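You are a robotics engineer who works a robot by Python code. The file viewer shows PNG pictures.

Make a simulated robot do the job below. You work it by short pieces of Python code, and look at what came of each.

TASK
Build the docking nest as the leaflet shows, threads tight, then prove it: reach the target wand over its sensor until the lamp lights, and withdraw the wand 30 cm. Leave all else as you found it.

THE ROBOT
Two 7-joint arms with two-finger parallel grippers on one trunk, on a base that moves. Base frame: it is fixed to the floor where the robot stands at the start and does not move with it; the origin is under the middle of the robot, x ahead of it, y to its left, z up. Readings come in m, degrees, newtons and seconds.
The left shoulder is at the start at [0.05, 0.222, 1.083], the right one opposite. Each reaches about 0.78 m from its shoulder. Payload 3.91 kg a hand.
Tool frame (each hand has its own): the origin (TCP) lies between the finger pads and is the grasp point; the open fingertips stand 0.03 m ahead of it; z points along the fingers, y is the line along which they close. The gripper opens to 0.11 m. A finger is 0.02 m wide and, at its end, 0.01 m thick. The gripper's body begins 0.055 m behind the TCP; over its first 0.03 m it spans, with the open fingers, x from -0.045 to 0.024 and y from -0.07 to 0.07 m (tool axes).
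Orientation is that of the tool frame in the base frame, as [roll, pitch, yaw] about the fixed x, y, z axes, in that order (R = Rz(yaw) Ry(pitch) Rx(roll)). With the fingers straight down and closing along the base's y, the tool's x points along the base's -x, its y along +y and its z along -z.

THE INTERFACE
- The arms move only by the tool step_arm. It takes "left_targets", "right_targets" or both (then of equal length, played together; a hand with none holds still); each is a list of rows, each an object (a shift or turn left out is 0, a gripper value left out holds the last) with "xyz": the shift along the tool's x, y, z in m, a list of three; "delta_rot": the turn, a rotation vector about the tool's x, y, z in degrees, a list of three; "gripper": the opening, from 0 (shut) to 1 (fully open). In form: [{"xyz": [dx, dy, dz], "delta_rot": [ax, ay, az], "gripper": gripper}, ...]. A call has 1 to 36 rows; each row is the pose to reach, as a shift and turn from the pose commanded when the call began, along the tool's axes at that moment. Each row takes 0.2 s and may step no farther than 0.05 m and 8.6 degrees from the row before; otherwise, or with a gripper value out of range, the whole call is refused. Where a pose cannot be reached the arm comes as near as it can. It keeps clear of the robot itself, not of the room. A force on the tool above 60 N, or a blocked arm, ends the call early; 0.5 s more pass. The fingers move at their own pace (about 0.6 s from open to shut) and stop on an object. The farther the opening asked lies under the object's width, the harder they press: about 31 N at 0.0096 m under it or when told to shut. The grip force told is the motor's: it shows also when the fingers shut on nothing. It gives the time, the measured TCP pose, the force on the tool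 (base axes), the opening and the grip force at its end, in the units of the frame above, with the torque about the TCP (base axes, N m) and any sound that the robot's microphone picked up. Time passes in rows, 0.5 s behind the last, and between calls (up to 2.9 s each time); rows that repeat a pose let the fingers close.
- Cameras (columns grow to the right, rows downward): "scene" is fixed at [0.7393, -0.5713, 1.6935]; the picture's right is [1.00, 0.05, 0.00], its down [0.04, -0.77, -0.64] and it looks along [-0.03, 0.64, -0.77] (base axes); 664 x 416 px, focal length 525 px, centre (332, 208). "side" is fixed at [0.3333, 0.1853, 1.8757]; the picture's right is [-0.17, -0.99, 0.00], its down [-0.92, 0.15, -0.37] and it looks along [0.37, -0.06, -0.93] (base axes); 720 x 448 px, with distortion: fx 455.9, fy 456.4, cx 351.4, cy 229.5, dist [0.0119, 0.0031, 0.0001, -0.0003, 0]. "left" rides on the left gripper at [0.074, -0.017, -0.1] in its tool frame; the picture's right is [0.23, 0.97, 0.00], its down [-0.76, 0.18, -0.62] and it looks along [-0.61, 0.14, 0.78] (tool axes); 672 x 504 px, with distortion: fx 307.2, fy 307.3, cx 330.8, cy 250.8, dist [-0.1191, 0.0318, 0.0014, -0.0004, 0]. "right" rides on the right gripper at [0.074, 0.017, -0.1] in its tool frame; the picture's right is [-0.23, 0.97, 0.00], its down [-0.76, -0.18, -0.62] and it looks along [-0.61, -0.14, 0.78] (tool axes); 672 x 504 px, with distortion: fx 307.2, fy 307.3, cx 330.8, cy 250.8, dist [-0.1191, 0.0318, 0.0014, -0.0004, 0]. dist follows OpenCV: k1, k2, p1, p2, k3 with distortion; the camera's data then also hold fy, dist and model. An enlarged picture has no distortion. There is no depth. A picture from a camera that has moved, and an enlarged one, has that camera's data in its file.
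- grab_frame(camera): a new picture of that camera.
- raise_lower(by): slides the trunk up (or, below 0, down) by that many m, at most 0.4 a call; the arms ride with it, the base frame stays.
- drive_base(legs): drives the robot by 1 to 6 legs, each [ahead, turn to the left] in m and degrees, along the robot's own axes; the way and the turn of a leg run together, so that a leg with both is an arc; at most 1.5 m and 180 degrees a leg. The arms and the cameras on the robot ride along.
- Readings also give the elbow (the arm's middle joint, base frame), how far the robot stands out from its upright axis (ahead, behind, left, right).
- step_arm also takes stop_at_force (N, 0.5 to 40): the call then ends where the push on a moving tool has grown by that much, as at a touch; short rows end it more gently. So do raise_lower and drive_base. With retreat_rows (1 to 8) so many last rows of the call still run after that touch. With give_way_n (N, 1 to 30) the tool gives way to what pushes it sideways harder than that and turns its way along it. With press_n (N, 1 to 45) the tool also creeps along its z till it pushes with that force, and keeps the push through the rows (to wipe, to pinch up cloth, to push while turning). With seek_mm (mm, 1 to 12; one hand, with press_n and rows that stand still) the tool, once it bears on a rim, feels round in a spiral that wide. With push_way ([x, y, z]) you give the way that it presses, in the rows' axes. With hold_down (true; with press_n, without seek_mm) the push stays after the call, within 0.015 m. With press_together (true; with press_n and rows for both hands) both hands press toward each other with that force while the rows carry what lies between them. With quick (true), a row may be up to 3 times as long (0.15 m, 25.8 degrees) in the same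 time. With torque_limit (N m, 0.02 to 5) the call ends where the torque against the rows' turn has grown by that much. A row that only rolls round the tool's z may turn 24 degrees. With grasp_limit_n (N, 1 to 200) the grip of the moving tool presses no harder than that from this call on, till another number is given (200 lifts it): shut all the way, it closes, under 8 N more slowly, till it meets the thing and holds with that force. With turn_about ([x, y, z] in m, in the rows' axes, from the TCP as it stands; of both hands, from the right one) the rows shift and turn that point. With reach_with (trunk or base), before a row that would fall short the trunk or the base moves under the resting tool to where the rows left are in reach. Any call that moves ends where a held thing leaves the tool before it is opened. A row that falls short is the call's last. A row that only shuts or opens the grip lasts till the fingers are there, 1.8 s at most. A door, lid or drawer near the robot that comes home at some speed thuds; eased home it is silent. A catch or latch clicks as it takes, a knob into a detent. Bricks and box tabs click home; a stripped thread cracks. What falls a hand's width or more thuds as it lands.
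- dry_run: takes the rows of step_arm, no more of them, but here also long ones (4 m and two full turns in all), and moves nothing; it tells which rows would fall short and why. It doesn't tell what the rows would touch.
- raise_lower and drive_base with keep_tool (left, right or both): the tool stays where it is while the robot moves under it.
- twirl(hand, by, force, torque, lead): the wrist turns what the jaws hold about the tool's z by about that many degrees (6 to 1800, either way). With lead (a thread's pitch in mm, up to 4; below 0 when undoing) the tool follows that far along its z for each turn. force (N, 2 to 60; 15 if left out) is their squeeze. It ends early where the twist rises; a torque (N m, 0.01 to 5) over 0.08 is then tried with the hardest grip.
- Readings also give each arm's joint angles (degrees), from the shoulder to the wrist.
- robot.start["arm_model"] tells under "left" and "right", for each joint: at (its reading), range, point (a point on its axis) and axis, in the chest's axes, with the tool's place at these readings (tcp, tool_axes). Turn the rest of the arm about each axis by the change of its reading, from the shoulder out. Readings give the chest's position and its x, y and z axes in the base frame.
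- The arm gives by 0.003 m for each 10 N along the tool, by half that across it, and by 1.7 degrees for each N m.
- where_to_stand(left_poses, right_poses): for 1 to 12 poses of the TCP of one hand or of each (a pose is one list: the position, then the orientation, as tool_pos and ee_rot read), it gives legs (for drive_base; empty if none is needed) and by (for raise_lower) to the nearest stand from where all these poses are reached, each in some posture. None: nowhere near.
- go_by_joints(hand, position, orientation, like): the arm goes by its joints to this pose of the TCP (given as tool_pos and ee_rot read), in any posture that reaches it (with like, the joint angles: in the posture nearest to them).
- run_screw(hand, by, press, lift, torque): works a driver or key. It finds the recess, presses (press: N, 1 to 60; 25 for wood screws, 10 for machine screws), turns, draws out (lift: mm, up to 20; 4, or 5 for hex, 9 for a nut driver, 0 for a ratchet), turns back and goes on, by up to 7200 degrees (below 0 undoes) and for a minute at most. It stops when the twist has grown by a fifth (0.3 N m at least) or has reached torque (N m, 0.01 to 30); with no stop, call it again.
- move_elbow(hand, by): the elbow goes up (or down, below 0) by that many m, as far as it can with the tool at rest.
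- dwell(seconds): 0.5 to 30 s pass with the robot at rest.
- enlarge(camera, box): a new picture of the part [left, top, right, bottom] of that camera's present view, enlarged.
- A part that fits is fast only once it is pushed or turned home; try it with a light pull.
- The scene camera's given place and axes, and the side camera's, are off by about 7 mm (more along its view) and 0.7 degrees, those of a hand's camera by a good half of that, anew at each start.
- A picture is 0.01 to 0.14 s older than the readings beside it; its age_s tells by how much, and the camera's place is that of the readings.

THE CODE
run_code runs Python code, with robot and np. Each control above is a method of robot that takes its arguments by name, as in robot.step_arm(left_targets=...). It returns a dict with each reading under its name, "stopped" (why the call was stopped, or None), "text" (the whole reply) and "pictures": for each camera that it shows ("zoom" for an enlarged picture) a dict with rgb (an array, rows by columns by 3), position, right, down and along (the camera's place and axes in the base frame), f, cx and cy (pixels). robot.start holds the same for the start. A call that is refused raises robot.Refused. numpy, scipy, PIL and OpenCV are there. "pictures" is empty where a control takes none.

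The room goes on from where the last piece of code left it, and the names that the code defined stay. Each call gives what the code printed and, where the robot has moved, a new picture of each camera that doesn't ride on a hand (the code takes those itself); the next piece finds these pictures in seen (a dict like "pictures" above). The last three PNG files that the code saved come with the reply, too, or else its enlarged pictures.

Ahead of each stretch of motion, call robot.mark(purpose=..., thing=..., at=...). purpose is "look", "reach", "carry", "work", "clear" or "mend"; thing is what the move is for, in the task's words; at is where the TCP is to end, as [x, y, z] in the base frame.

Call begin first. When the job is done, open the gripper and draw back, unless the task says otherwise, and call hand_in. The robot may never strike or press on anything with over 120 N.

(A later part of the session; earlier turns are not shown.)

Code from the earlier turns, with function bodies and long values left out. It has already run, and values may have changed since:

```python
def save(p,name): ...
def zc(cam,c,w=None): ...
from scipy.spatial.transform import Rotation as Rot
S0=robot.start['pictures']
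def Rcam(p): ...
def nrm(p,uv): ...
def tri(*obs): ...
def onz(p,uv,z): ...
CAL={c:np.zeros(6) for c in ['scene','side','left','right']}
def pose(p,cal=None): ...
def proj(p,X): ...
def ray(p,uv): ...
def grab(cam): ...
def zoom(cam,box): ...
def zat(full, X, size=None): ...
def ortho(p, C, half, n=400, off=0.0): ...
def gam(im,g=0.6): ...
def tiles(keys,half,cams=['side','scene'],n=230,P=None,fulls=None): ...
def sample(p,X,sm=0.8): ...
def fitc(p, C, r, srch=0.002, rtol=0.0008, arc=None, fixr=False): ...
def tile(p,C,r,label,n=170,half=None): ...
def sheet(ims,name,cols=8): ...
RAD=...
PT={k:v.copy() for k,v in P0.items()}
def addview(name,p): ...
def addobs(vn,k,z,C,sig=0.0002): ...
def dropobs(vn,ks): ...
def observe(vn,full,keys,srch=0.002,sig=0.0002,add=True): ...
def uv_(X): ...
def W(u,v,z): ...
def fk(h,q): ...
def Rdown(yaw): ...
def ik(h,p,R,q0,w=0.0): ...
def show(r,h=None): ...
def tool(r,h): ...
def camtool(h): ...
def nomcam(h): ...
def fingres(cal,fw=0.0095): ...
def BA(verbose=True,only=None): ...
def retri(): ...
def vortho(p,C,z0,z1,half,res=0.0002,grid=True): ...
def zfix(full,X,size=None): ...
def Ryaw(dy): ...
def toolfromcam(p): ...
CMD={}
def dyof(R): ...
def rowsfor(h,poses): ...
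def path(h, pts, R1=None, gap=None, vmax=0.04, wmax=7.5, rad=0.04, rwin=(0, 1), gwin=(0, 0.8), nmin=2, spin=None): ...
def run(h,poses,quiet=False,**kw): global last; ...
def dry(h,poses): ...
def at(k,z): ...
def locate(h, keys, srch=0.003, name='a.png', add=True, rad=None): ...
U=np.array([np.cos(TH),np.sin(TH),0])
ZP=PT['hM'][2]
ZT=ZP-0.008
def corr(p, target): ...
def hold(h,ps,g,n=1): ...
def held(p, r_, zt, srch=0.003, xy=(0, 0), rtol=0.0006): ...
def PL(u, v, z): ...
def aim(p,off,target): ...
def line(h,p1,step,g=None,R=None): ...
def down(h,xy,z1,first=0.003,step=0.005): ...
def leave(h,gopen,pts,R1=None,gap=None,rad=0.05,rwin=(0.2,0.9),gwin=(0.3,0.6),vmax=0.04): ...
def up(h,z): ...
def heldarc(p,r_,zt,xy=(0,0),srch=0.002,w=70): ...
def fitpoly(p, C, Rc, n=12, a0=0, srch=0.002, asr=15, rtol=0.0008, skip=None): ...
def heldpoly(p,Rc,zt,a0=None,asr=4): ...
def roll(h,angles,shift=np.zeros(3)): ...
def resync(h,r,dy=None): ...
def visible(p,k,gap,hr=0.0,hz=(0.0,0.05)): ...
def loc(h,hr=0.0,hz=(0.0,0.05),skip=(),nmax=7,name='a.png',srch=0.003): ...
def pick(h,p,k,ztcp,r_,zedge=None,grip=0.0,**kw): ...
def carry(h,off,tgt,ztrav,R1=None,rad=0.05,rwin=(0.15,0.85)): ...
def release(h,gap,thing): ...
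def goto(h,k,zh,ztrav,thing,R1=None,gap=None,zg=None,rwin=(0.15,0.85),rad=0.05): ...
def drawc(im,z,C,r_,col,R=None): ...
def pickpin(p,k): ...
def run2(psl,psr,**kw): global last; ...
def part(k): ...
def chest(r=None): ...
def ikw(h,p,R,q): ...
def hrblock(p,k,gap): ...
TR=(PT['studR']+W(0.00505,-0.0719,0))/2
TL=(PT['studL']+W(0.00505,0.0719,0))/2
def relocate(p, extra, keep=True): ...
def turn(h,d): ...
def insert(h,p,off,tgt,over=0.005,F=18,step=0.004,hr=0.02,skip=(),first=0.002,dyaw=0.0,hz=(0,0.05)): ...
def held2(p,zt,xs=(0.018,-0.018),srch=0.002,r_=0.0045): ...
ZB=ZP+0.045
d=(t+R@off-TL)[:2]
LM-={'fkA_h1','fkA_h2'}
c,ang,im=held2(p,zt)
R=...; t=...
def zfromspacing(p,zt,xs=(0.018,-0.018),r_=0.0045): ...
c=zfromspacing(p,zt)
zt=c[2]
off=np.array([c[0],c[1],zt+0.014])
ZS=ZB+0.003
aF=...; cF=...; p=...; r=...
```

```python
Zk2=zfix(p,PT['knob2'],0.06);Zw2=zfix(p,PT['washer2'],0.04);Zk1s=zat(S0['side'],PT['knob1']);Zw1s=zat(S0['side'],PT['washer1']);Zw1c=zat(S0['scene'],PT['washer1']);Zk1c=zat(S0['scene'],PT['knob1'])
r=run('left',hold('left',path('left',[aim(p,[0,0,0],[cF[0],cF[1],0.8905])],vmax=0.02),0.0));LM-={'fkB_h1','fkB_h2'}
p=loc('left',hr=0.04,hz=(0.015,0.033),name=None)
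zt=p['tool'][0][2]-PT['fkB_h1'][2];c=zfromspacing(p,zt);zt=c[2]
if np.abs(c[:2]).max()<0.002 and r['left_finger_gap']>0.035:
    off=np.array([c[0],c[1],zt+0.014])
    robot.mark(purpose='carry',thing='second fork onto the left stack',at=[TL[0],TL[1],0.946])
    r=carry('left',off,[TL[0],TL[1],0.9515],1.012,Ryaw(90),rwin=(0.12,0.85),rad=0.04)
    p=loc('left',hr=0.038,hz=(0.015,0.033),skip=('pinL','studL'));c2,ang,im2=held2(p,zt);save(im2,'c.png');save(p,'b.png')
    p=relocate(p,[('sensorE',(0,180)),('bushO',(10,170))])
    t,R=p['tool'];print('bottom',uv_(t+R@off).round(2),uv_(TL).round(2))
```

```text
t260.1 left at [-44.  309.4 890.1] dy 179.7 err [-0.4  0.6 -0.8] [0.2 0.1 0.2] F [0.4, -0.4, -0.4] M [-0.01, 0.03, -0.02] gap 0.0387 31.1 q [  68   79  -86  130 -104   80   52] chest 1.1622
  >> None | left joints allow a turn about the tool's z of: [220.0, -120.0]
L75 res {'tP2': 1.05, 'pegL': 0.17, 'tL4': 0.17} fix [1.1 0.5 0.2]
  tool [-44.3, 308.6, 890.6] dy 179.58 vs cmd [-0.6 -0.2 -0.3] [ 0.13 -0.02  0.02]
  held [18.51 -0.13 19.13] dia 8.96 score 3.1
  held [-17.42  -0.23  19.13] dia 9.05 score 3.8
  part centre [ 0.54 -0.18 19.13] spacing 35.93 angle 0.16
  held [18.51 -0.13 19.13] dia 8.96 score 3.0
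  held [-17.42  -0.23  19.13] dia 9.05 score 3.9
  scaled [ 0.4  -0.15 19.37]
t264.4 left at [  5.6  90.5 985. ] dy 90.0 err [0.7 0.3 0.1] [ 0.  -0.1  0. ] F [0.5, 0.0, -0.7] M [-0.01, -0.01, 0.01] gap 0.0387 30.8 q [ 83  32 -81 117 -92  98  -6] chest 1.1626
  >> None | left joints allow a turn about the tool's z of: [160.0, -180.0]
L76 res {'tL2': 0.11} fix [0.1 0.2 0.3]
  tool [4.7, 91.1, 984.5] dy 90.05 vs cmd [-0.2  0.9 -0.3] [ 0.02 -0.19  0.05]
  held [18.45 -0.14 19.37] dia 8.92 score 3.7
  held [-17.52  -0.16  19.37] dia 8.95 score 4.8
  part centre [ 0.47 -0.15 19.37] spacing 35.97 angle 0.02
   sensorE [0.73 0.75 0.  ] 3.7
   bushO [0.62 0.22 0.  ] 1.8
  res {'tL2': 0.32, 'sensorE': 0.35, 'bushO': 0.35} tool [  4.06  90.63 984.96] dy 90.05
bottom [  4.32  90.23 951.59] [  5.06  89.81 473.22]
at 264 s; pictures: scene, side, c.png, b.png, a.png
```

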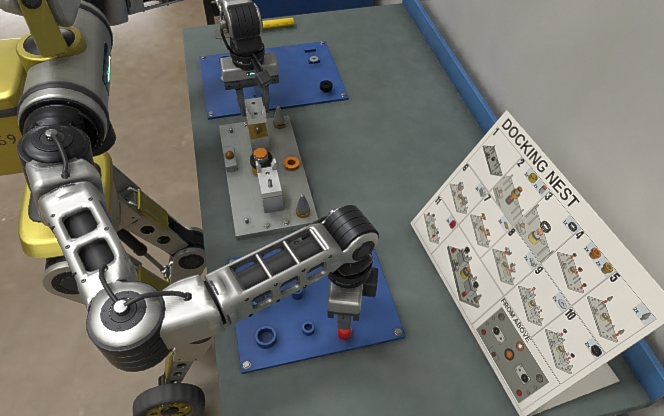

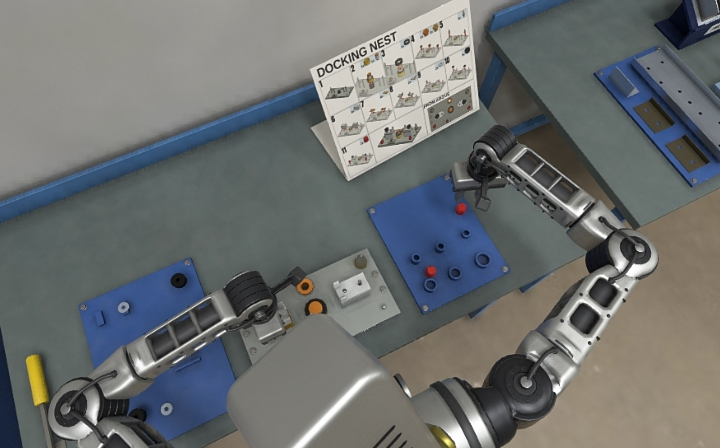

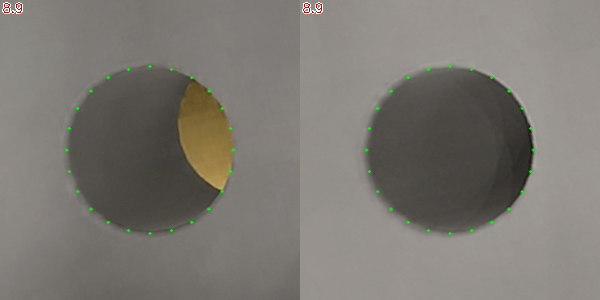

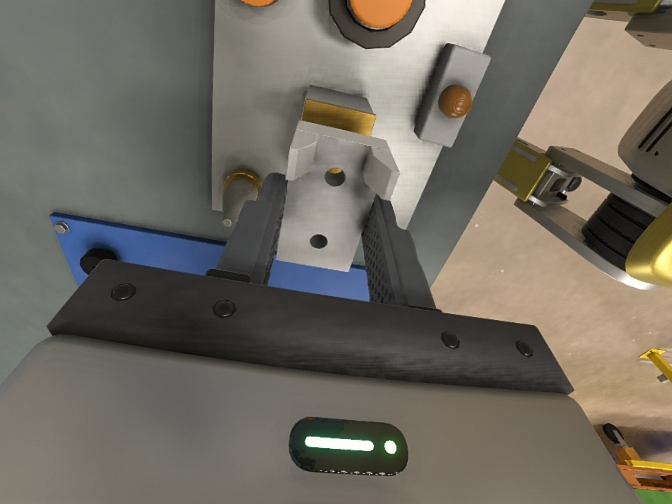

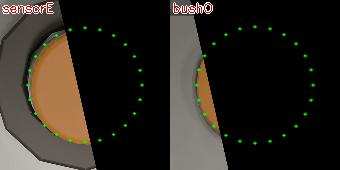

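```python
p['tool']=(p['tool'][0]+0.0003*U,p['tool'][1])
r,p=insert('left',p,off,[TL[0],TL[1],ZS],over=0.002,F=10,hr=0.038,hz=(0.015,0.033),step=0.004,first=0.002,skip=('pinL',))
save(p,'b.png')
if not r['stopped']: r=release('left',0.050,'second fork')
C1,r1,s=fitc(Zw1s,at('washer1',0.868),0.012,0.005,0.0003);C2,r2,s2=fitc(Zw1c,[*C1[:2],0.868],0.012,0.006,0.0003)
X,e=tri((Zw1s,proj(Zw1s,C1)[0]),(Zw1c,proj(Zw1c,C2)[0]));print('washer1',uv_(X),e,r1,r2);PT['washer1']=X
print('washer2',uv_(PT['washer2']))
ims=[tile(Zw1s,X,0.012,'w1',330,0.025),tile(Zw1c,X,0.012,'w1',330,0.025),tile(Zw2,PT['washer2'],0.012,'w2',330,0.016)]
save(np.hstack(ims),'c.png')
save(np.hstack([vortho(Zw1c,X,0.845,0.89,0.02,0.0001),vortho(Zk1c,PT['knob1'],0.845,0.89,0.025,0.0001),vortho(Zk2,PT['knob2'],0.845,0.89,0.025,0.0001)]),'a.png')
```

```text
t266.9 left at [  4.4  89.6 946.4] dy 90.0 err [-0.9 -0.1  1.8] [ 0.  -0.1  0. ] F [-0.6, 0.1, 4.3] M [-0.04, 0.05, 0.01] gap 0.0387 31.0 q [ 79  32 -84 117 -98  94  -6] chest 1.1627
  >> None | left joints allow a turn about the tool's z of: [160.0, -180.0]
L77 res {'studL': 0.07} fix [ 0.1 -0.8 -0.7]
  tool [4.8, 90.9, 945.7] dy 90.05 vs cmd [-0.5  1.1  1.1] [ 0.02 -0.13  0.05]
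  end at [  5.04  90.46 912.3 ] want [  5.06  89.81 913.28]
t267.9 left at [  4.3  89.7 946.4] dy 90.0 err [-1.  -0.1  1.8] [ 0.  -0.1  0. ] F [-0.2, 0.9, 0.8] M [-0.01, 0.02, -0.01] gap 0.0501 0.1 q [ 79  32 -84 117 -98  94  -6] chest 1.1625
  >> None | left joints allow a turn about the tool's z of: [160.0, -180.0]
washer1 [199.50195316 384.18825941 868.59740207] [np.float64(2.483151263675049e-05), np.float64(2.4831512636771615e-05)] 0.011961024986055615 0.01204481735067693
washer2 [-45.2984236  362.54701017 859.79940764]
at 268 s; pictures: scene, side, b.png, c.png, a.png
```

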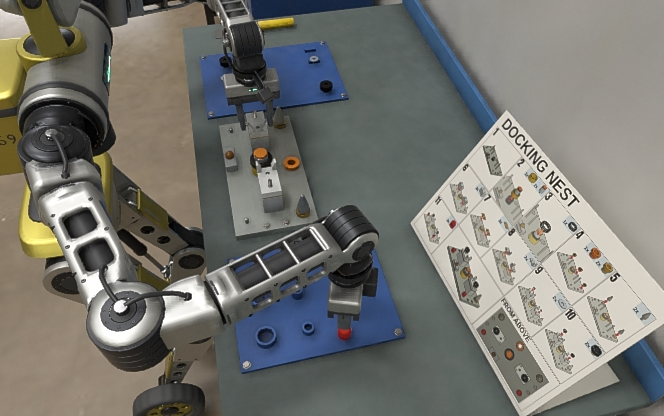

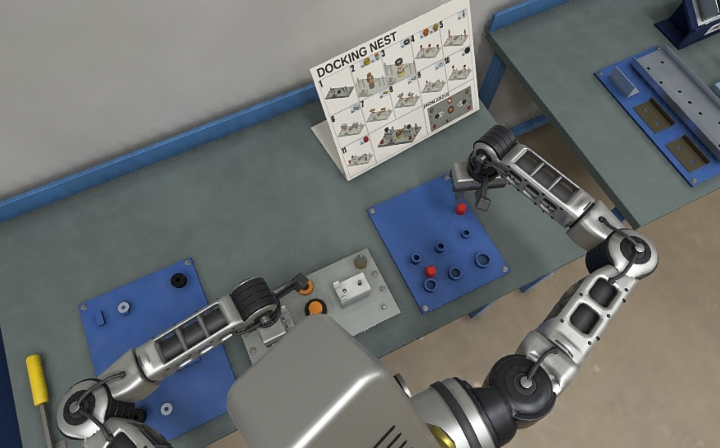

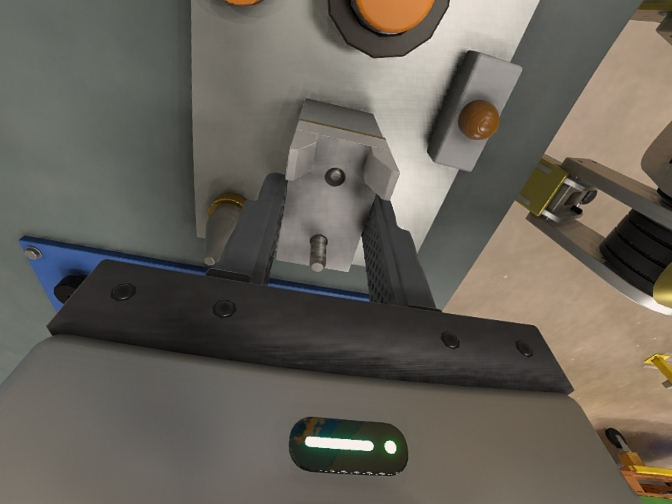

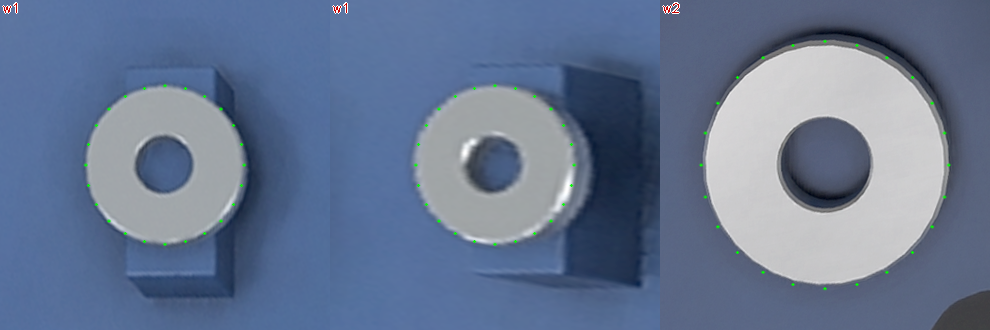

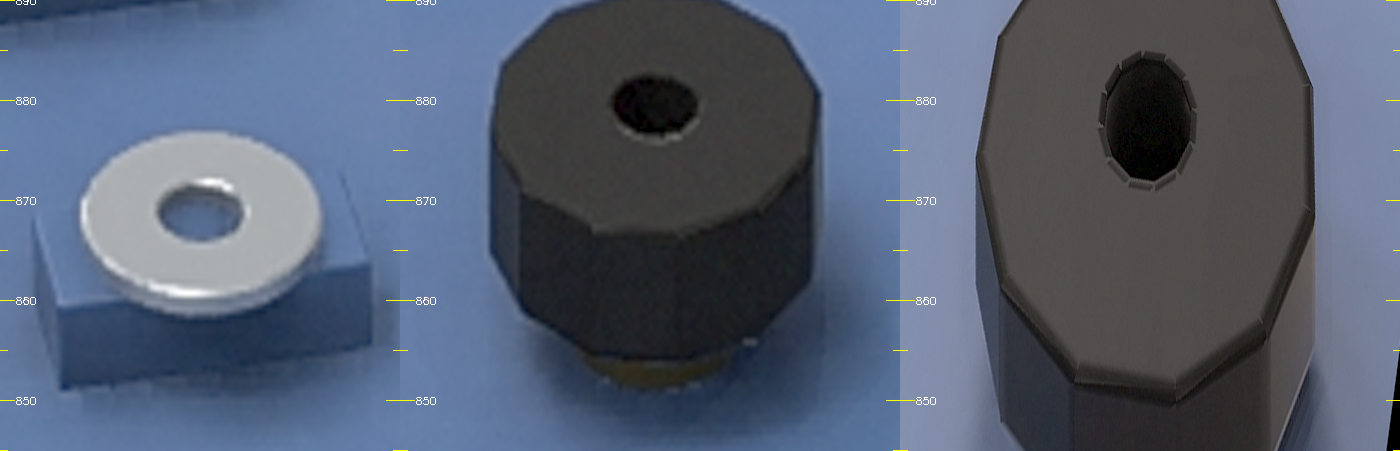

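```python
LM|={'washer1'};LM-={'pinL','pinR'}
r=goto('left','washer1',0.925,1.01,'first washer',Ryaw(175),gap=0.036,zg=0.894,rwin=(0.12,0.85))
p=loc('left',nmax=8);save(p,'b.png')
```

```text
t271.6 left at [199.9 385.2 925.2] dy 175.1 err [0.4 1.  0.2] [-0.3  0.4  0.1] F [-0.8, 0.2, -0.4] M [0.01, 0.01, 0.02] gap 0.0361 0.1 q [ 78  45 -78  59 -99  89   8] chest 1.1626
  >> None | left joints allow a turn about the tool's z of: [180.0, -160.0]
L78 res {'washer1': 0.05, 'tL1': 0.09, 'tL2': 0.21} fix [ 1.7 -0.8  0.5]
  tool [199.4, 384.4, 925.2] dy 175.09 vs cmd [-0.1  0.2  0.2] [-0.19  0.18  0.09]
at 272 s; pictures: scene, side, a.png, b.png
```

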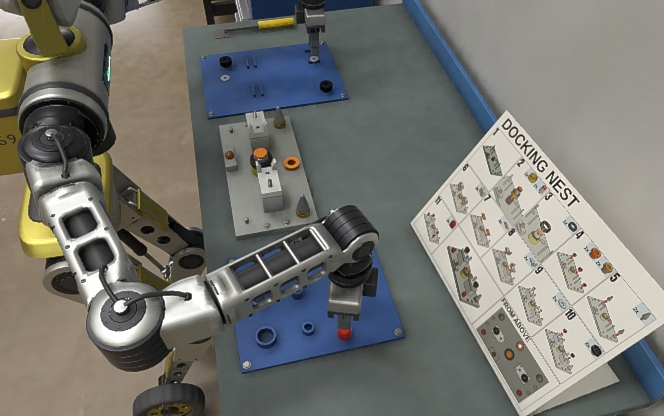

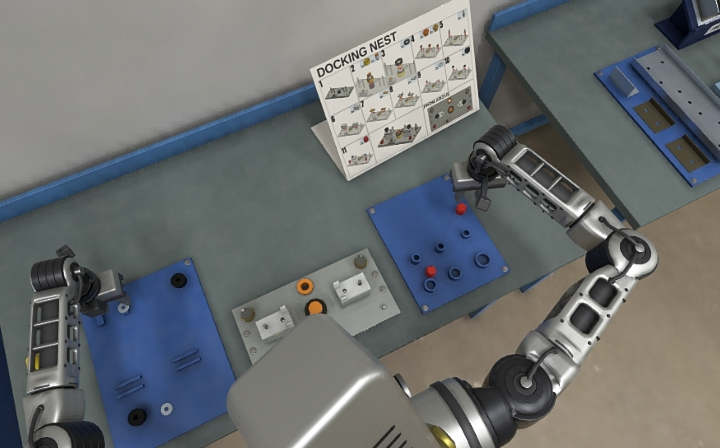

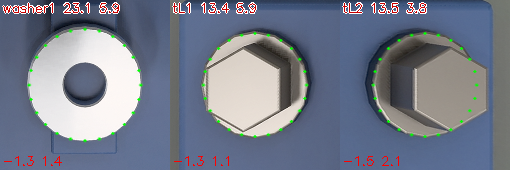

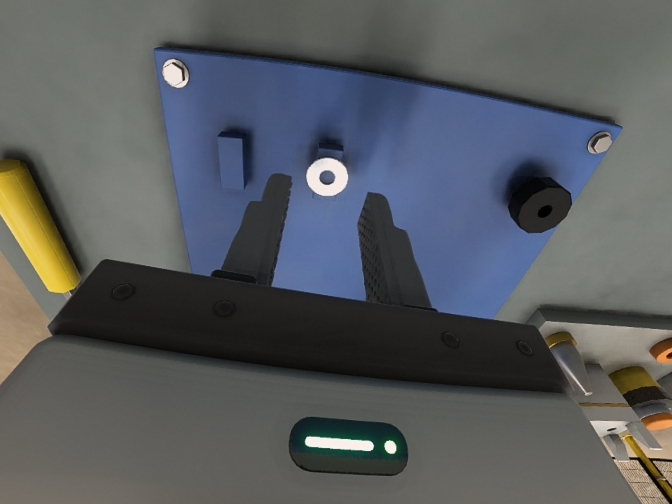

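```python
Zk1=zfix(p,PT['knob1'],0.06)
r=run('left',hold('left',path('left',[aim(p,[0,0,0],at('washer1',0.8940))],vmax=0.02),0.0));LM-={'washer1'}
p=loc('left',hr=0.014,hz=(0.022,0.03),name=None)
zt=p['tool'][0][2]-(PT['washer1'][2]+0.0002);o,im=held(p,0.01155,zt,rtol=0.0002);save(im,'c.png')
if np.abs(o[:2]).max()<0.002 and r['left_finger_gap']>0.018:
    off=np.array([o[0],o[1],zt+0.0025])
    robot.mark(purpose='carry',thing='first washer onto the right stud',at=at('studR',0.958).tolist())
    r=carry('left',off,at('studR',0.9515),1.012,Ryaw(100),rwin=(0.12,0.85),rad=0.04)
    p=loc('left',hr=0.014,hz=(0.022,0.03),skip=('studR',));o2,im2=held(p,0.01155,zt,rtol=0.0002);save(np.hstack([im,im2]),'c.png');save(p,'b.png')
    t,R=p['tool'];print('bottom',uv_(t+R@off).round(2),uv_(PT['studR']).round(2))
```

```text
t272.9 left at [199.8 384.5 893.1] dy 175.1 err [ 0.2  0.5 -0.7] [-0.2 -0.2  0.1] F [0.7, -0.4, 0.2] M [0.0, 0.01, 0.0] gap 0.0228 31.1 q [  75   45  -78   58 -100   85    8] chest 1.1626
  >> None | left joints allow a turn about the tool's z of: [180.0, -160.0]
L79 res {'tL1': 0.18, 'tL2': 0.34} fix [ 1.7 -0.8  1.1]
  tool [198.8, 383.9, 893.8] dy 175.12 vs cmd [-0.8 -0.1 -0. ] [-0.12 -0.29  0.12]
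  held [ 0.12  0.02 25.  ] dia 23.06 score 4.1
t277.1 left at [   4.8 -108.3  977.7] dy 99.8 err [-0.3 -0.6 -1.3] [ 0.   0.2 -0.2] F [-0.1, -0.3, -0.7] M [0.0, 0.01, 0.01] gap 0.0228 31.0 q [ 85  -6 -85  85 -96  96  10] chest 1.1683
  >> None | left joints allow a turn about the tool's z of: [180.0, -160.0]
L80 res {'tP3': 0.24, 'tP4': 0.06, 'pegR': 0.34, 'tR4': 0.5, 'bushO': 0.21} fix [0.7 0.3 0. ]
  tool [4.9, -107.9, 977.9] dy 99.82 vs cmd [-0.1 -0.2 -1.1] [ 0.07  0.18 -0.18]
  held [ 0.45  0.1  25.  ] dia 23.48 score 3.4
bottom [   4.88 -108.01  950.36] [   5.07 -107.82  946.44]
at 277 s; pictures: scene, side, a.png, c.png, b.png
```

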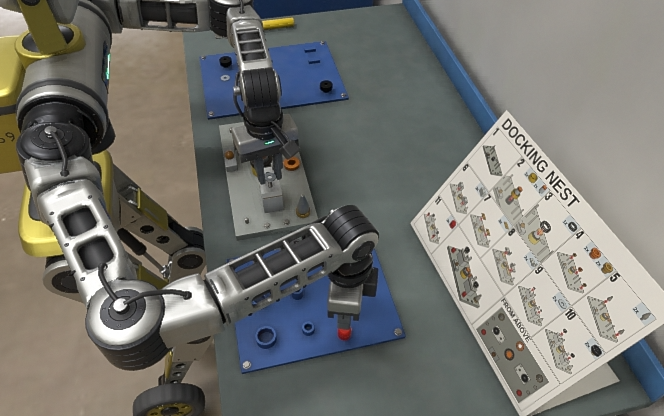

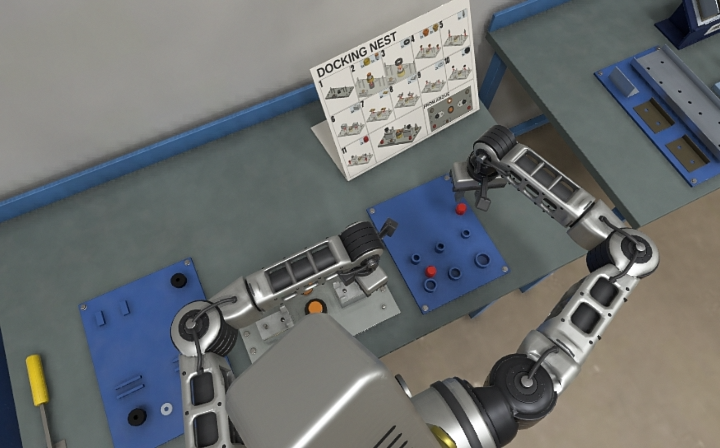

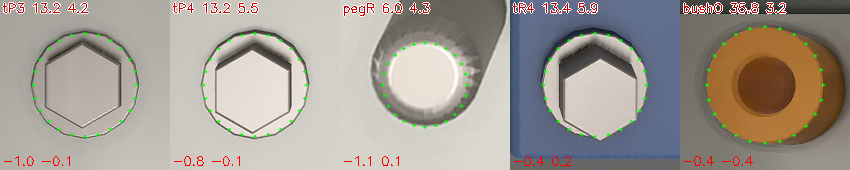

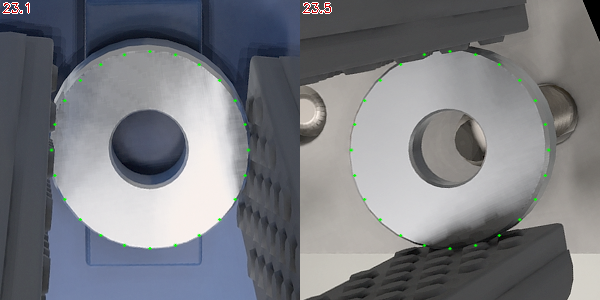

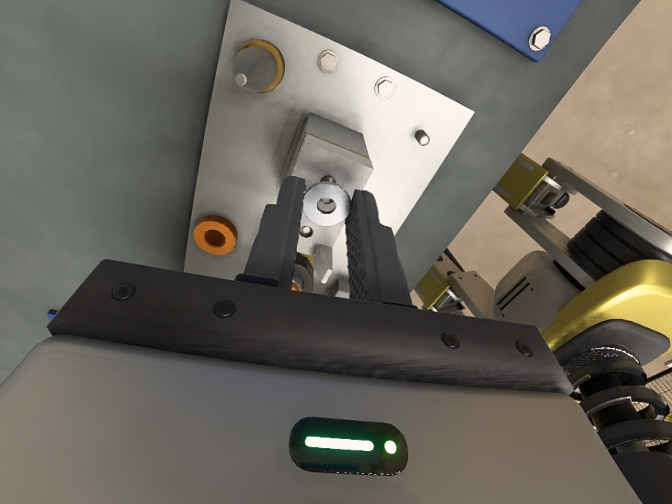

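```python
ZF=ZS+0.014
r,p=insert('left',p,off,at('studR',ZF+0.0005+(0.030-off[2])),over=0.0,F=4,hr=0.014,hz=(0.022,0.03),step=0.003,first=0.002)
if p['end'][2]<ZF+0.005:
    r=release('left',0.034,'first washer')
    p=grab('left');save(gam(zfix(p,at('studR',ZF+0.003),0.05)['rgb'],0.8),'c.png')
    r=goto('left','washer2',0.902,1.012,'second washer',Ryaw(100),zg=0.8873)
    p=loc('left',nmax=8);save(p,'b.png')
```

```text
t279.1 left at [   4.8 -108.8  959. ] dy 99.8 err [-0.4 -1.3  0.1] [ 0.   0.2 -0.2] F [0.2, -0.3, -0.1] M [-0.02, -0.01, -0.03] gap 0.0228 30.9 q [ 83  -6 -86  85 -97  94  10] chest 1.1683
  >> None | left joints allow a turn about the tool's z of: [180.0, -170.0]
L81 res {'studR': 0.19, 'tP3': 0.13, 'tP4': 0.14, 'pegR': 0.2, 'tR4': 0.31} fix [0.3 0.6 1. ]
  tool [5.4, -107.2, 958.1] dy 99.74 vs cmd [ 0.2  0.3 -0.8] [ 0.    0.31 -0.26]
  end at [   5.28 -107.28  930.59] want [   5.07 -107.82  930.28]
t279.7 left at [   4.9 -108.7  959. ] dy 99.8 err [-0.4 -1.2  0.1] [ 0.   0.2 -0.2] F [0.0, 0.8, 0.3] M [-0.01, 0.03, -0.03] gap 0.0336 0.0 q [ 83  -6 -86  85 -97  94  10] chest 1.1683
  >> None | left joints allow a turn about the tool's z of: [180.0, -170.0]
t283.7 left at [-45.  362.3 903.3] dy 99.8 err [ 0.3 -0.2  1.3] [ 0.   0.2 -0.2] F [-0.3, 0.0, 0.3] M [0.0, 0.0, 0.04] gap 0.0336 0.1 q [  68   87  -84  126 -101   78  -40] chest 1.1695
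  >> None | left joints allow a turn about the tool's z of: [130.0, -210.0]
L82 res {'washer2': 0.05} fix [ 0.6 -0.1 -0.2]
  tool [-45.4, 362.8, 900.9] dy 99.70 vs cmd [-0.1  0.2 -1.1] [-0.02  0.24 -0.3 ]
at 284 s; pictures: scene, side, c.png, a.png, b.png
```

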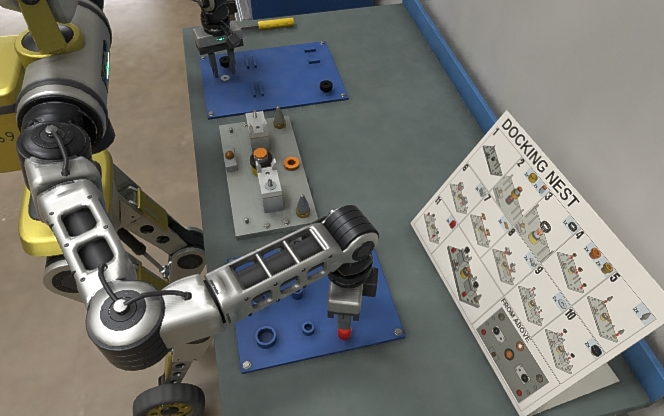

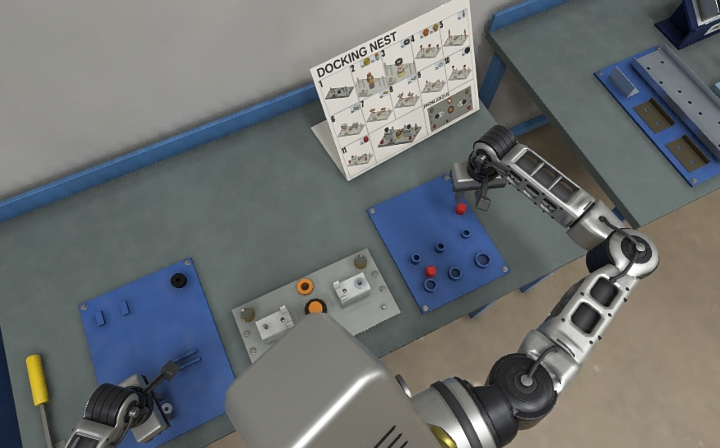

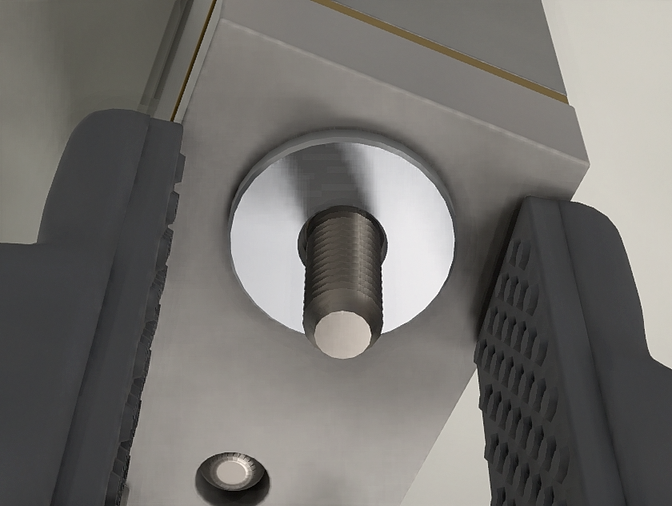

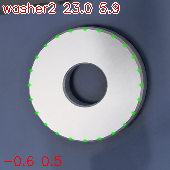

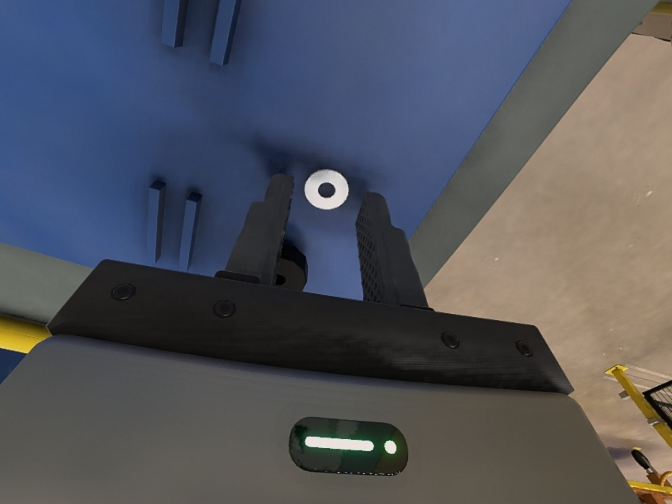

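```python
g=aim(p,[0,0,0],at('washer2',ZT+0.030-0.002))
r=run('left',down('left',g,g[2],first=0.004,step=0.002),stop_at_force=2.5)
if r['stopped']:CMD['left'][0][2]=ZT+0.030-max(0,r['left_force'][2])*0.0005
r=run('left',hold('left',[],0.0));LM-={'washer2'}
p=grab('left');o,im=held(p,0.01155,0.0275,rtol=0.0002);save(im,'c.png');save(gam(zat(p,toolfromcam(p)[0]-[0,0,0.028],0.05)['rgb'],0.8),'b.png')
```

```text
t285.9 left at [-44.9 361.9 887.9] dy 99.8 err [ 0.3 -0.5  1.5] [ 0.   0.2 -0.2] F [-0.4, -0.7, 0.1] M [-0.01, 0.02, 0.0] gap 0.0336 0.1 q [  66   86  -85  125 -102   76  -40] chest 1.1695
  >> stopped in row 7 (left hand): the force on the tool changed by as much as was asked; the commanded pose now lies on the row's line, as far along as the tool got | left joints allow a turn about the tool's z of: [130.0, -210.0] | stopped in row 7 (left hand): the force on the tool changed by as much as was asked; the commanded pose now lies on the row's line, as far along as the tool got
t286.4 left at [-44.9 361.9 887.9] dy 99.8 err [ 0.3 -0.5  0.7] [ 0.   0.2 -0.2] F [-0.8, 0.1, 0.1] M [-0.02, -0.03, -0.02] gap 0.0216 30.7 q [  66   86  -85  125 -102   76  -40] chest 1.1695
  >> None | left joints allow a turn about the tool's z of: [130.0, -210.0]
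  held [ 0.42 -0.21 27.5 ] dia 23.52 score 4.4
at 286 s; pictures: scene, side, c.png, b.png
```

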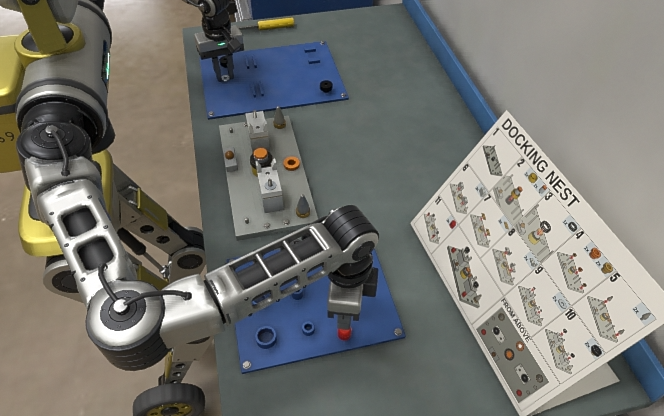

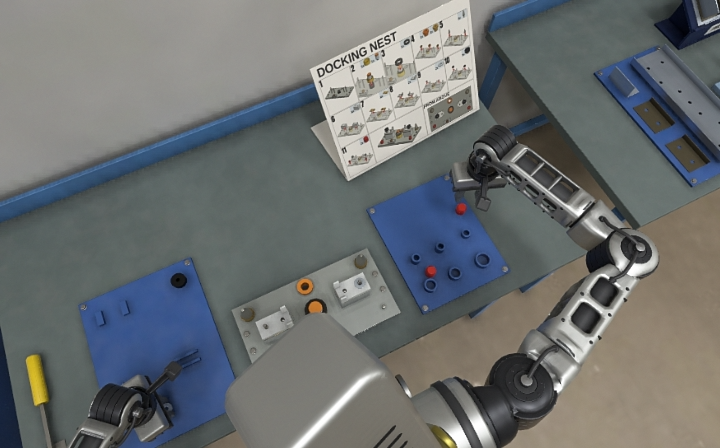

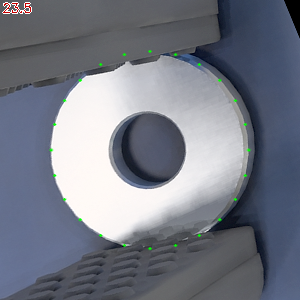

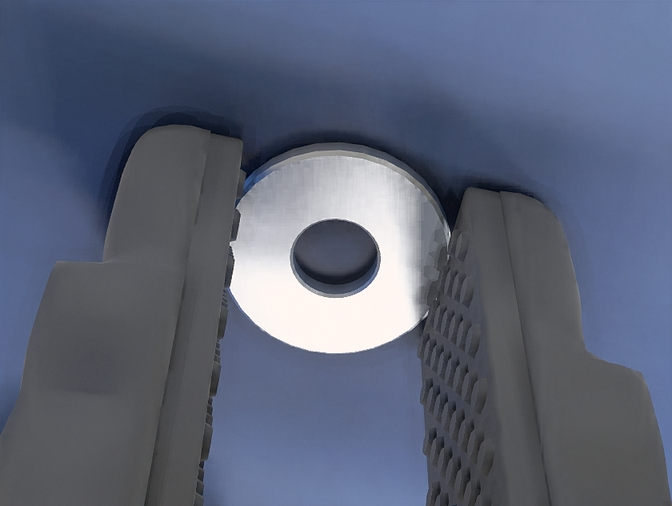

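```python
off=np.array([0.0001,-0.0001,0.030])
robot.mark(purpose='carry',thing='second washer onto the left stud',at=at('studL',0.957).tolist())
r=carry('left',off,at('studL',0.9515),1.005,rad=0.04)
PT['pinL']=W(0.00505,0.0719,ZP+0.060);RAD['pinL']=0.0019
p=loc('left',hr=0.014,hz=(0.025,0.031),skip=('studL','tL2'))
p=relocate(p,[('sensorE',(20,160)),('pinL',(0,360))])
o2,im2=held(p,0.0044,0.0275,rtol=0.0002,srch=0.001);save(im2,'c.png');save(p,'b.png')
t,R=p['tool'];print('bottom',uv_(t+R@off).round(2),uv_(PT['studL']).round(2))
```

```text
t289.2 left at [  5.  106.9 983. ] dy 99.9 err [ 0.  -1.   1.5] [ 0.  -0.  -0.1] F [0.5, -0.5, -0.3] M [-0.02, -0.02, -0.01] gap 0.0216 30.8 q [ 80  35 -79 119 -94  99   2] chest 1.1672
  >> None | left joints allow a turn about the tool's z of: [170.0, -170.0]
L83 res {} fix [0. 0. 0.]
  tool [4.1, 108.2, 983.6] dy 99.93 vs cmd [-0.8  0.3  2.1] [ 0.11 -0.01 -0.07]
   sensorE [0.89 2.   0.  ] 2.8
   pinL [-0.6   1.04  0.  ] 3.4
  res {'sensorE': 0.89, 'pinL': 0.64} tool [  4.28 106.73 984.47] dy 99.90
  held [ 0.14 -0.25 27.5 ] dia 9.26 score 5.7
bottom [  4.42 106.69 954.47] [  5.06 107.73 946.44]
at 289 s; pictures: scene, side, a.png, c.png, b.png
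```

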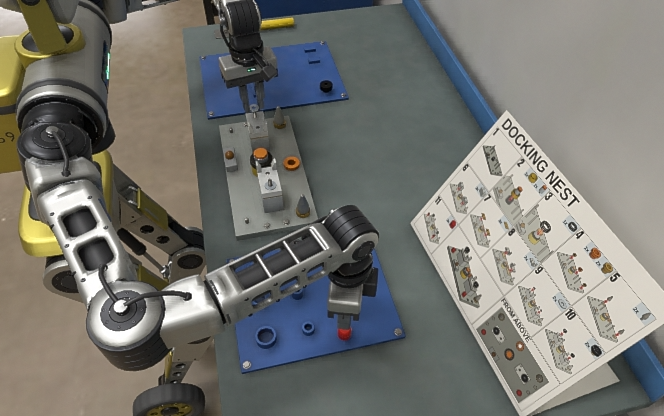

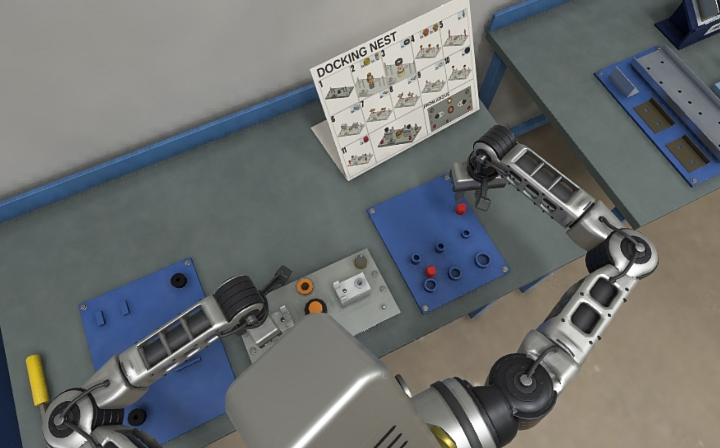

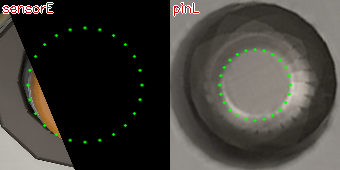

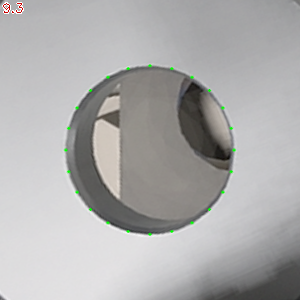

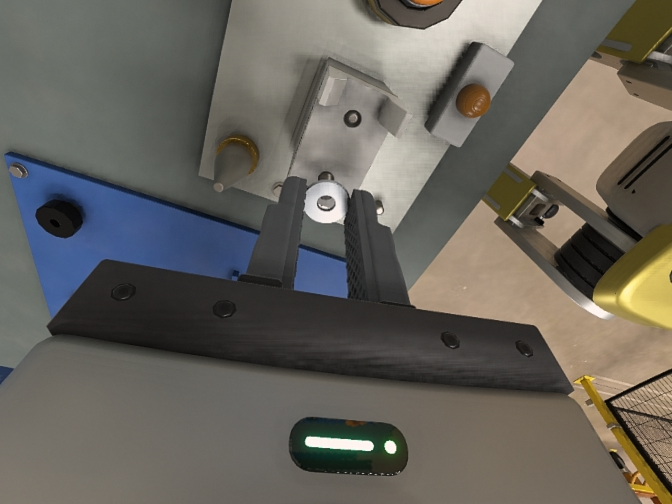

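```python
p=loc('left',hr=0.014,hz=(0.025,0.031),skip=('studL',))
p=relocate(p,[('pinL',(0,360)),('tL2',(0,360))],keep=False)
t,R=p['tool'];print('bottom',uv_(t+R@off).round(2),uv_(PT['studL']).round(2))
r,p=insert('left',p,off,at('studL',ZF+0.0007),over=0.0,F=4,hr=0.014,hz=(0.025,0.031),step=0.003,first=0.003)
if p['end'][2]<ZF+0.004:
    r=release('left',0.034,'second washer')
p=grab('left');save(gam(zfix(p,at('studL',ZF+0.003),0.05)['rgb'],0.8),'c.png')
ims=[]
for k,z1,z2 in[('knob1',Zk1,Zk1s),('knob2',Zk2,zat(S0['side'],PT['knob2']))]:
    C,Rc,an,im=fitpoly(z1,at(k,0.879),0.0173,a0=0,asr=15,rtol=0.0004,srch=0.0025)
    C2,_,an2,im2=fitpoly(z2,at(k,0.879),0.0173,a0=an,asr=3,rtol=0.0004,srch=0.0025)
    X,e=tri((z1,proj(z1,C)[0]),(z2,proj(z2,C2)[0]));print(k,uv_(X),e,an,an2);ims+=[im,im2]
save(np.hstack(ims),'b.png')
```

```text
L84 res {'tL2': 0.33} fix [ 0.3 -0.9 -0.6]
  tool [4.1, 107.2, 982.9] dy 99.90 vs cmd [-0.8 -0.6  1.4] [ 0.05 -0.   -0.1 ]
   pinL [-0.56 -0.19  0.  ] 3.3
   tL2 [0.11 0.39 0.  ] 3.1
  res {'pinL': 0.05, 'tL2': 0.11} tool [  4.57 107.46 982.39] dy 99.89
bottom [  4.7  107.4  952.39] [  5.06 107.73 946.44]
t291.3 left at [  4.8 108.5 958.9] dy 99.8 err [-0.5  0.3  1.8] [ 0.1  0.  -0.2] F [0.6, 0.6, 0.4] M [0.01, -0.02, 0.02] gap 0.0216 31.0 q [ 78  36 -81 119 -98  97   2] chest 1.1672
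  >> None | left joints allow a turn about the tool's z of: [170.0, -170.0]
L85 res {'studL': 0.02} fix [ 0.2 -0.1 -0.2]
  tool [5.3, 107.5, 959.0] dy 99.79 vs cmd [-0.  -0.6  1.9] [ 0.06  0.03 -0.21]
  end at [  5.38 107.44 929.03] want [  5.06 107.73 927.98]
t291.9 left at [  4.9 108.6 958.8] dy 99.9 err [-0.5  0.4  1.7] [ 0.1  0.  -0.1] F [1.1, -0.5, 0.5] M [0.04, -0.03, -0.01] gap 0.0343 0.0 q [ 78  36 -81 119 -98  97   2] chest 1.1672
  >> None | left joints allow a turn about the tool's z of: [170.0, -170.0]
  poly [203.12 253.27 879.  ] Rc 16.86 a -4.6 score 4.0
  poly [203.36 253.38 879.  ] Rc 16.80 a -4.1 score 2.8
knob1 [203.23881469 253.37614442 879.16034455] [np.float64(6.052244091482873e-05), np.float64(6.052244091478636e-05)] -4.639075050015393 -4.121576761233218
  poly [-36.56 415.74 879.  ] Rc 17.02 a 14.0 score 4.3
  poly [-36.61 415.96 879.  ] Rc 17.02 a 14.1 score 2.9
knob2 [-36.61330786 415.93056064 878.83935294] [np.float64(8.658521460500641e-05), np.float64(8.658521460470059e-05)] 13.98418284188096 14.110262046324305
at 292 s; pictures: scene, side, a.png, c.png, b.png
```

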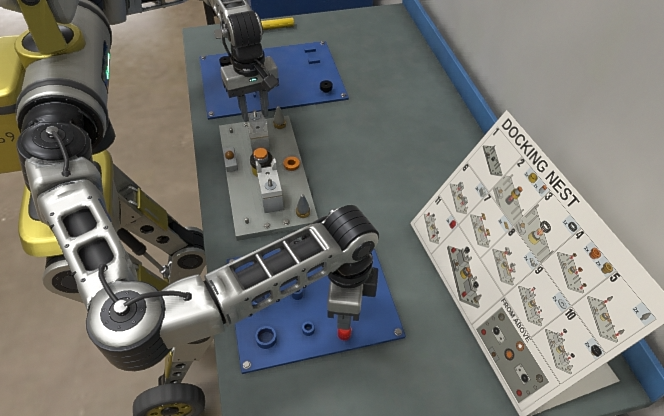

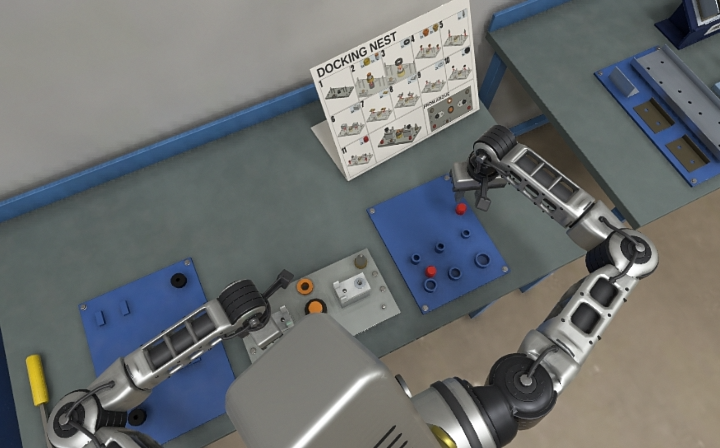

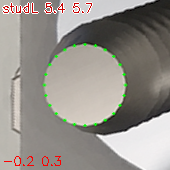

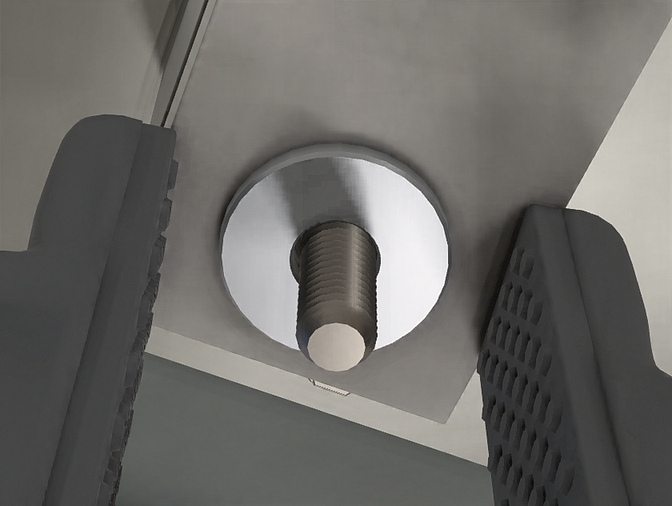

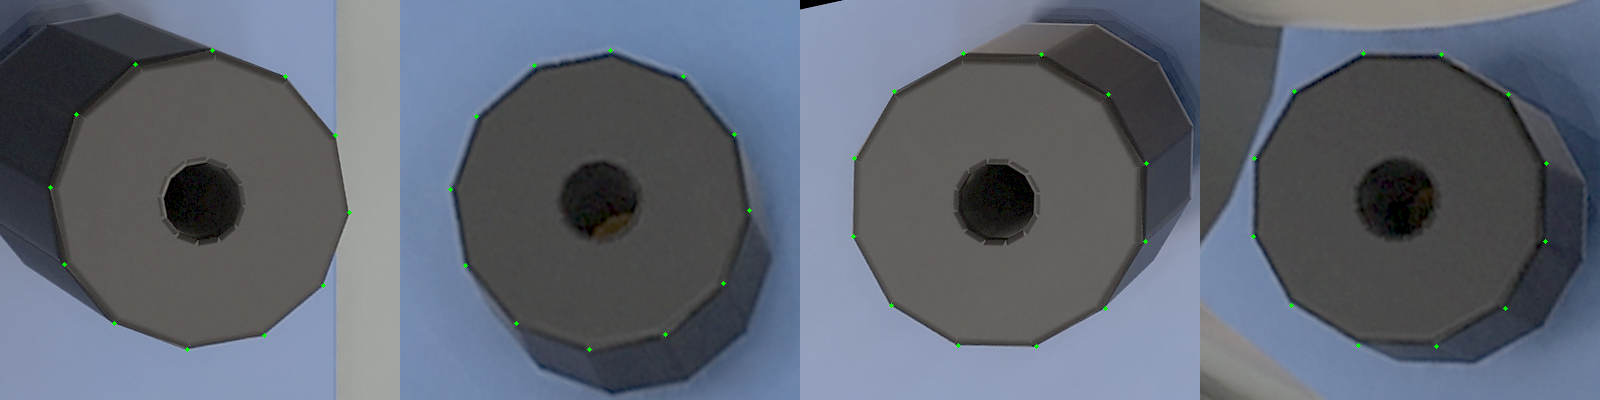

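```python
PT['knob1']=W(0.20325,0.25335,0.879);PT['knob2']=W(-0.0366,0.4159,0.879)
r=goto('left','knob1',0.928,1.012,'first thumb nut',Ryaw(190.6),gap=0.045,zg=0.897,rwin=(0.12,0.85))
p=loc('left',nmax=8)
z=zfix(p,PT['knob1'],0.055);C,Rc,an,im=fitpoly(z,PT['knob1'],0.017,a0=-4.4,asr=3,rtol=0.0004);save(im,'c.png');save(p,'b.png')
```

```text
t295.8 left at [202.4 252.6 927.2] dy -169.4 err [-0.9 -0.8 -0.8] [-0.  -0.1  0. ] F [0.0, 0.4, -0.3] M [0.0, -0.01, -0.01] gap 0.0455 0.1 q [  78   35  -79   68 -100   90   42] chest 1.166
  >> None | left joints allow a turn about the tool's z of: [210.0, -130.0]
L86 res {'tL2': 0.33} fix [ 0.7 -0.8  0.2]
  tool [202.5, 253.4, 928.5] dy -169.39 vs cmd [-0.7  0.   0.5] [-0.07 -0.17  0.01]
  poly [203.03 253.54 879.  ] Rc 17.03 a -5.0 score 4.9
at 296 s; pictures: scene, side, a.png, c.png, b.png
```

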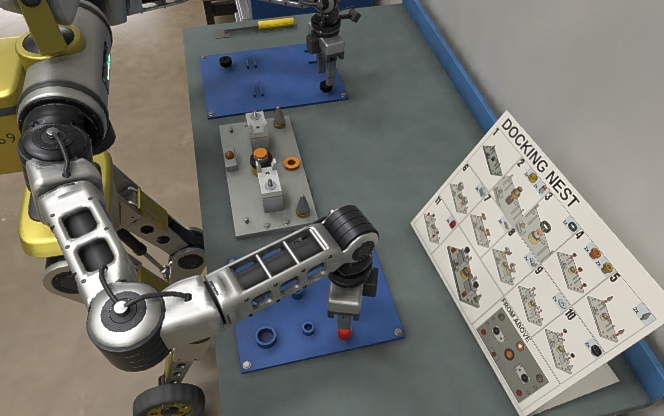

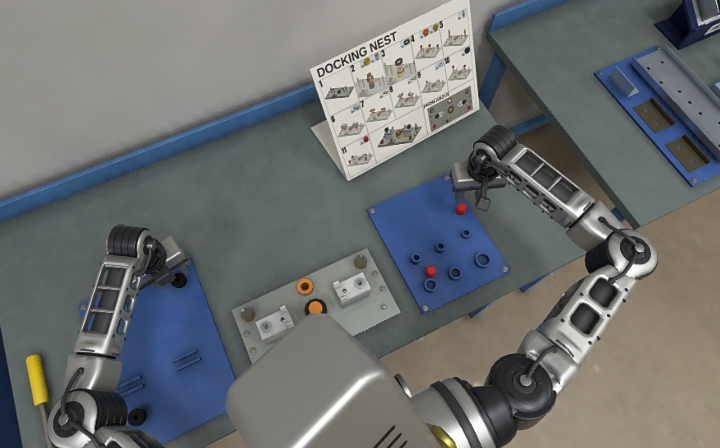

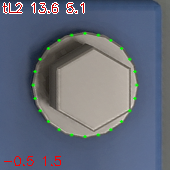

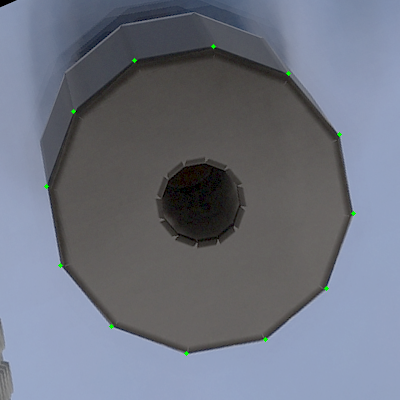

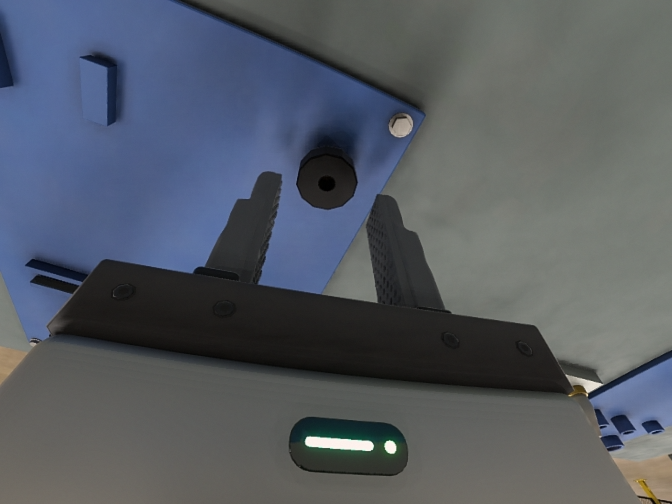

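```python
PT['knob1']=C.copy()
r=run('left',hold('left',path('left',[aim(p,[0,0,0],at('knob1',0.8965))],vmax=0.02),0.0))
p=loc('left',hr=0.02,hz=(0.015,0.04),name=None)
def heldknob(p,zt):
    t,R=toolfromcam(p);C=t+R@np.array([0,0,zt]);z=zfix(p,C,0.055)
    C2,Rc,an,im=fitpoly(z,C,0.0170,a0=dyof(R)+15,asr=3,rtol=0.0004,srch=0.0015)
    o=R.T@(C2-t);print('  held',(o*1000).round(2),'rel angle',round((an-dyof(R))%30,1));return o,im
zt=p['tool'][0][2]-0.879;o,im=heldknob(p,zt);save(im,'c.png')
off=np.array([o[0],o[1],zt+0.0217])
R1=Ryaw(240);T=at('studR',0.9515)-R1@off
ps=path('left',[up('left',1.025),[T[0],T[1],1.025],T],R1,rad=0.04,rwin=(0.15,0.85))
ext=[(T-[0,0,0.015],R1@Rot.from_rotvec([0,0,np.radians(a)]).as_matrix(),None) for a in range(0,301,50)]
dry('left',ps+ext)
```

```text
t297.1 left at [202.6 252.5 897.2] dy -169.4 err [-1.2 -1.   1.2] [-0.  -0.1  0. ] F [1.0, -0.6, 1.2] M [-0.02, 0.0, 0.0] gap 0.0318 31.4 q [  76   34  -80   66 -102   87   41] chest 1.166
  >> None | left joints allow a turn about the tool's z of: [210.0, -130.0]
L87 res {'tL2': 0.26} fix [ 1.3  0.  -0.1]
  tool [202.6, 253.3, 896.9] dy -169.55 vs cmd [-1.2 -0.2  0.9] [-0.04 -0.16 -0.15]
  poly [202.85 253.48 879.  ] Rc 17.05 a -154.9 score 3.9
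  held [ 0.26 -0.21 17.9 ] rel angle 14.7
24 left hand would fall short: row 23, 24 (row 23: the arm would meet the robot's body; short by 0.0 m and 70.0 degrees; another posture of the arm reaches the last pose; with reach_with the robot looks for a place from which the rows are in reach)
at 297 s; pictures: scene, side, c.png
```

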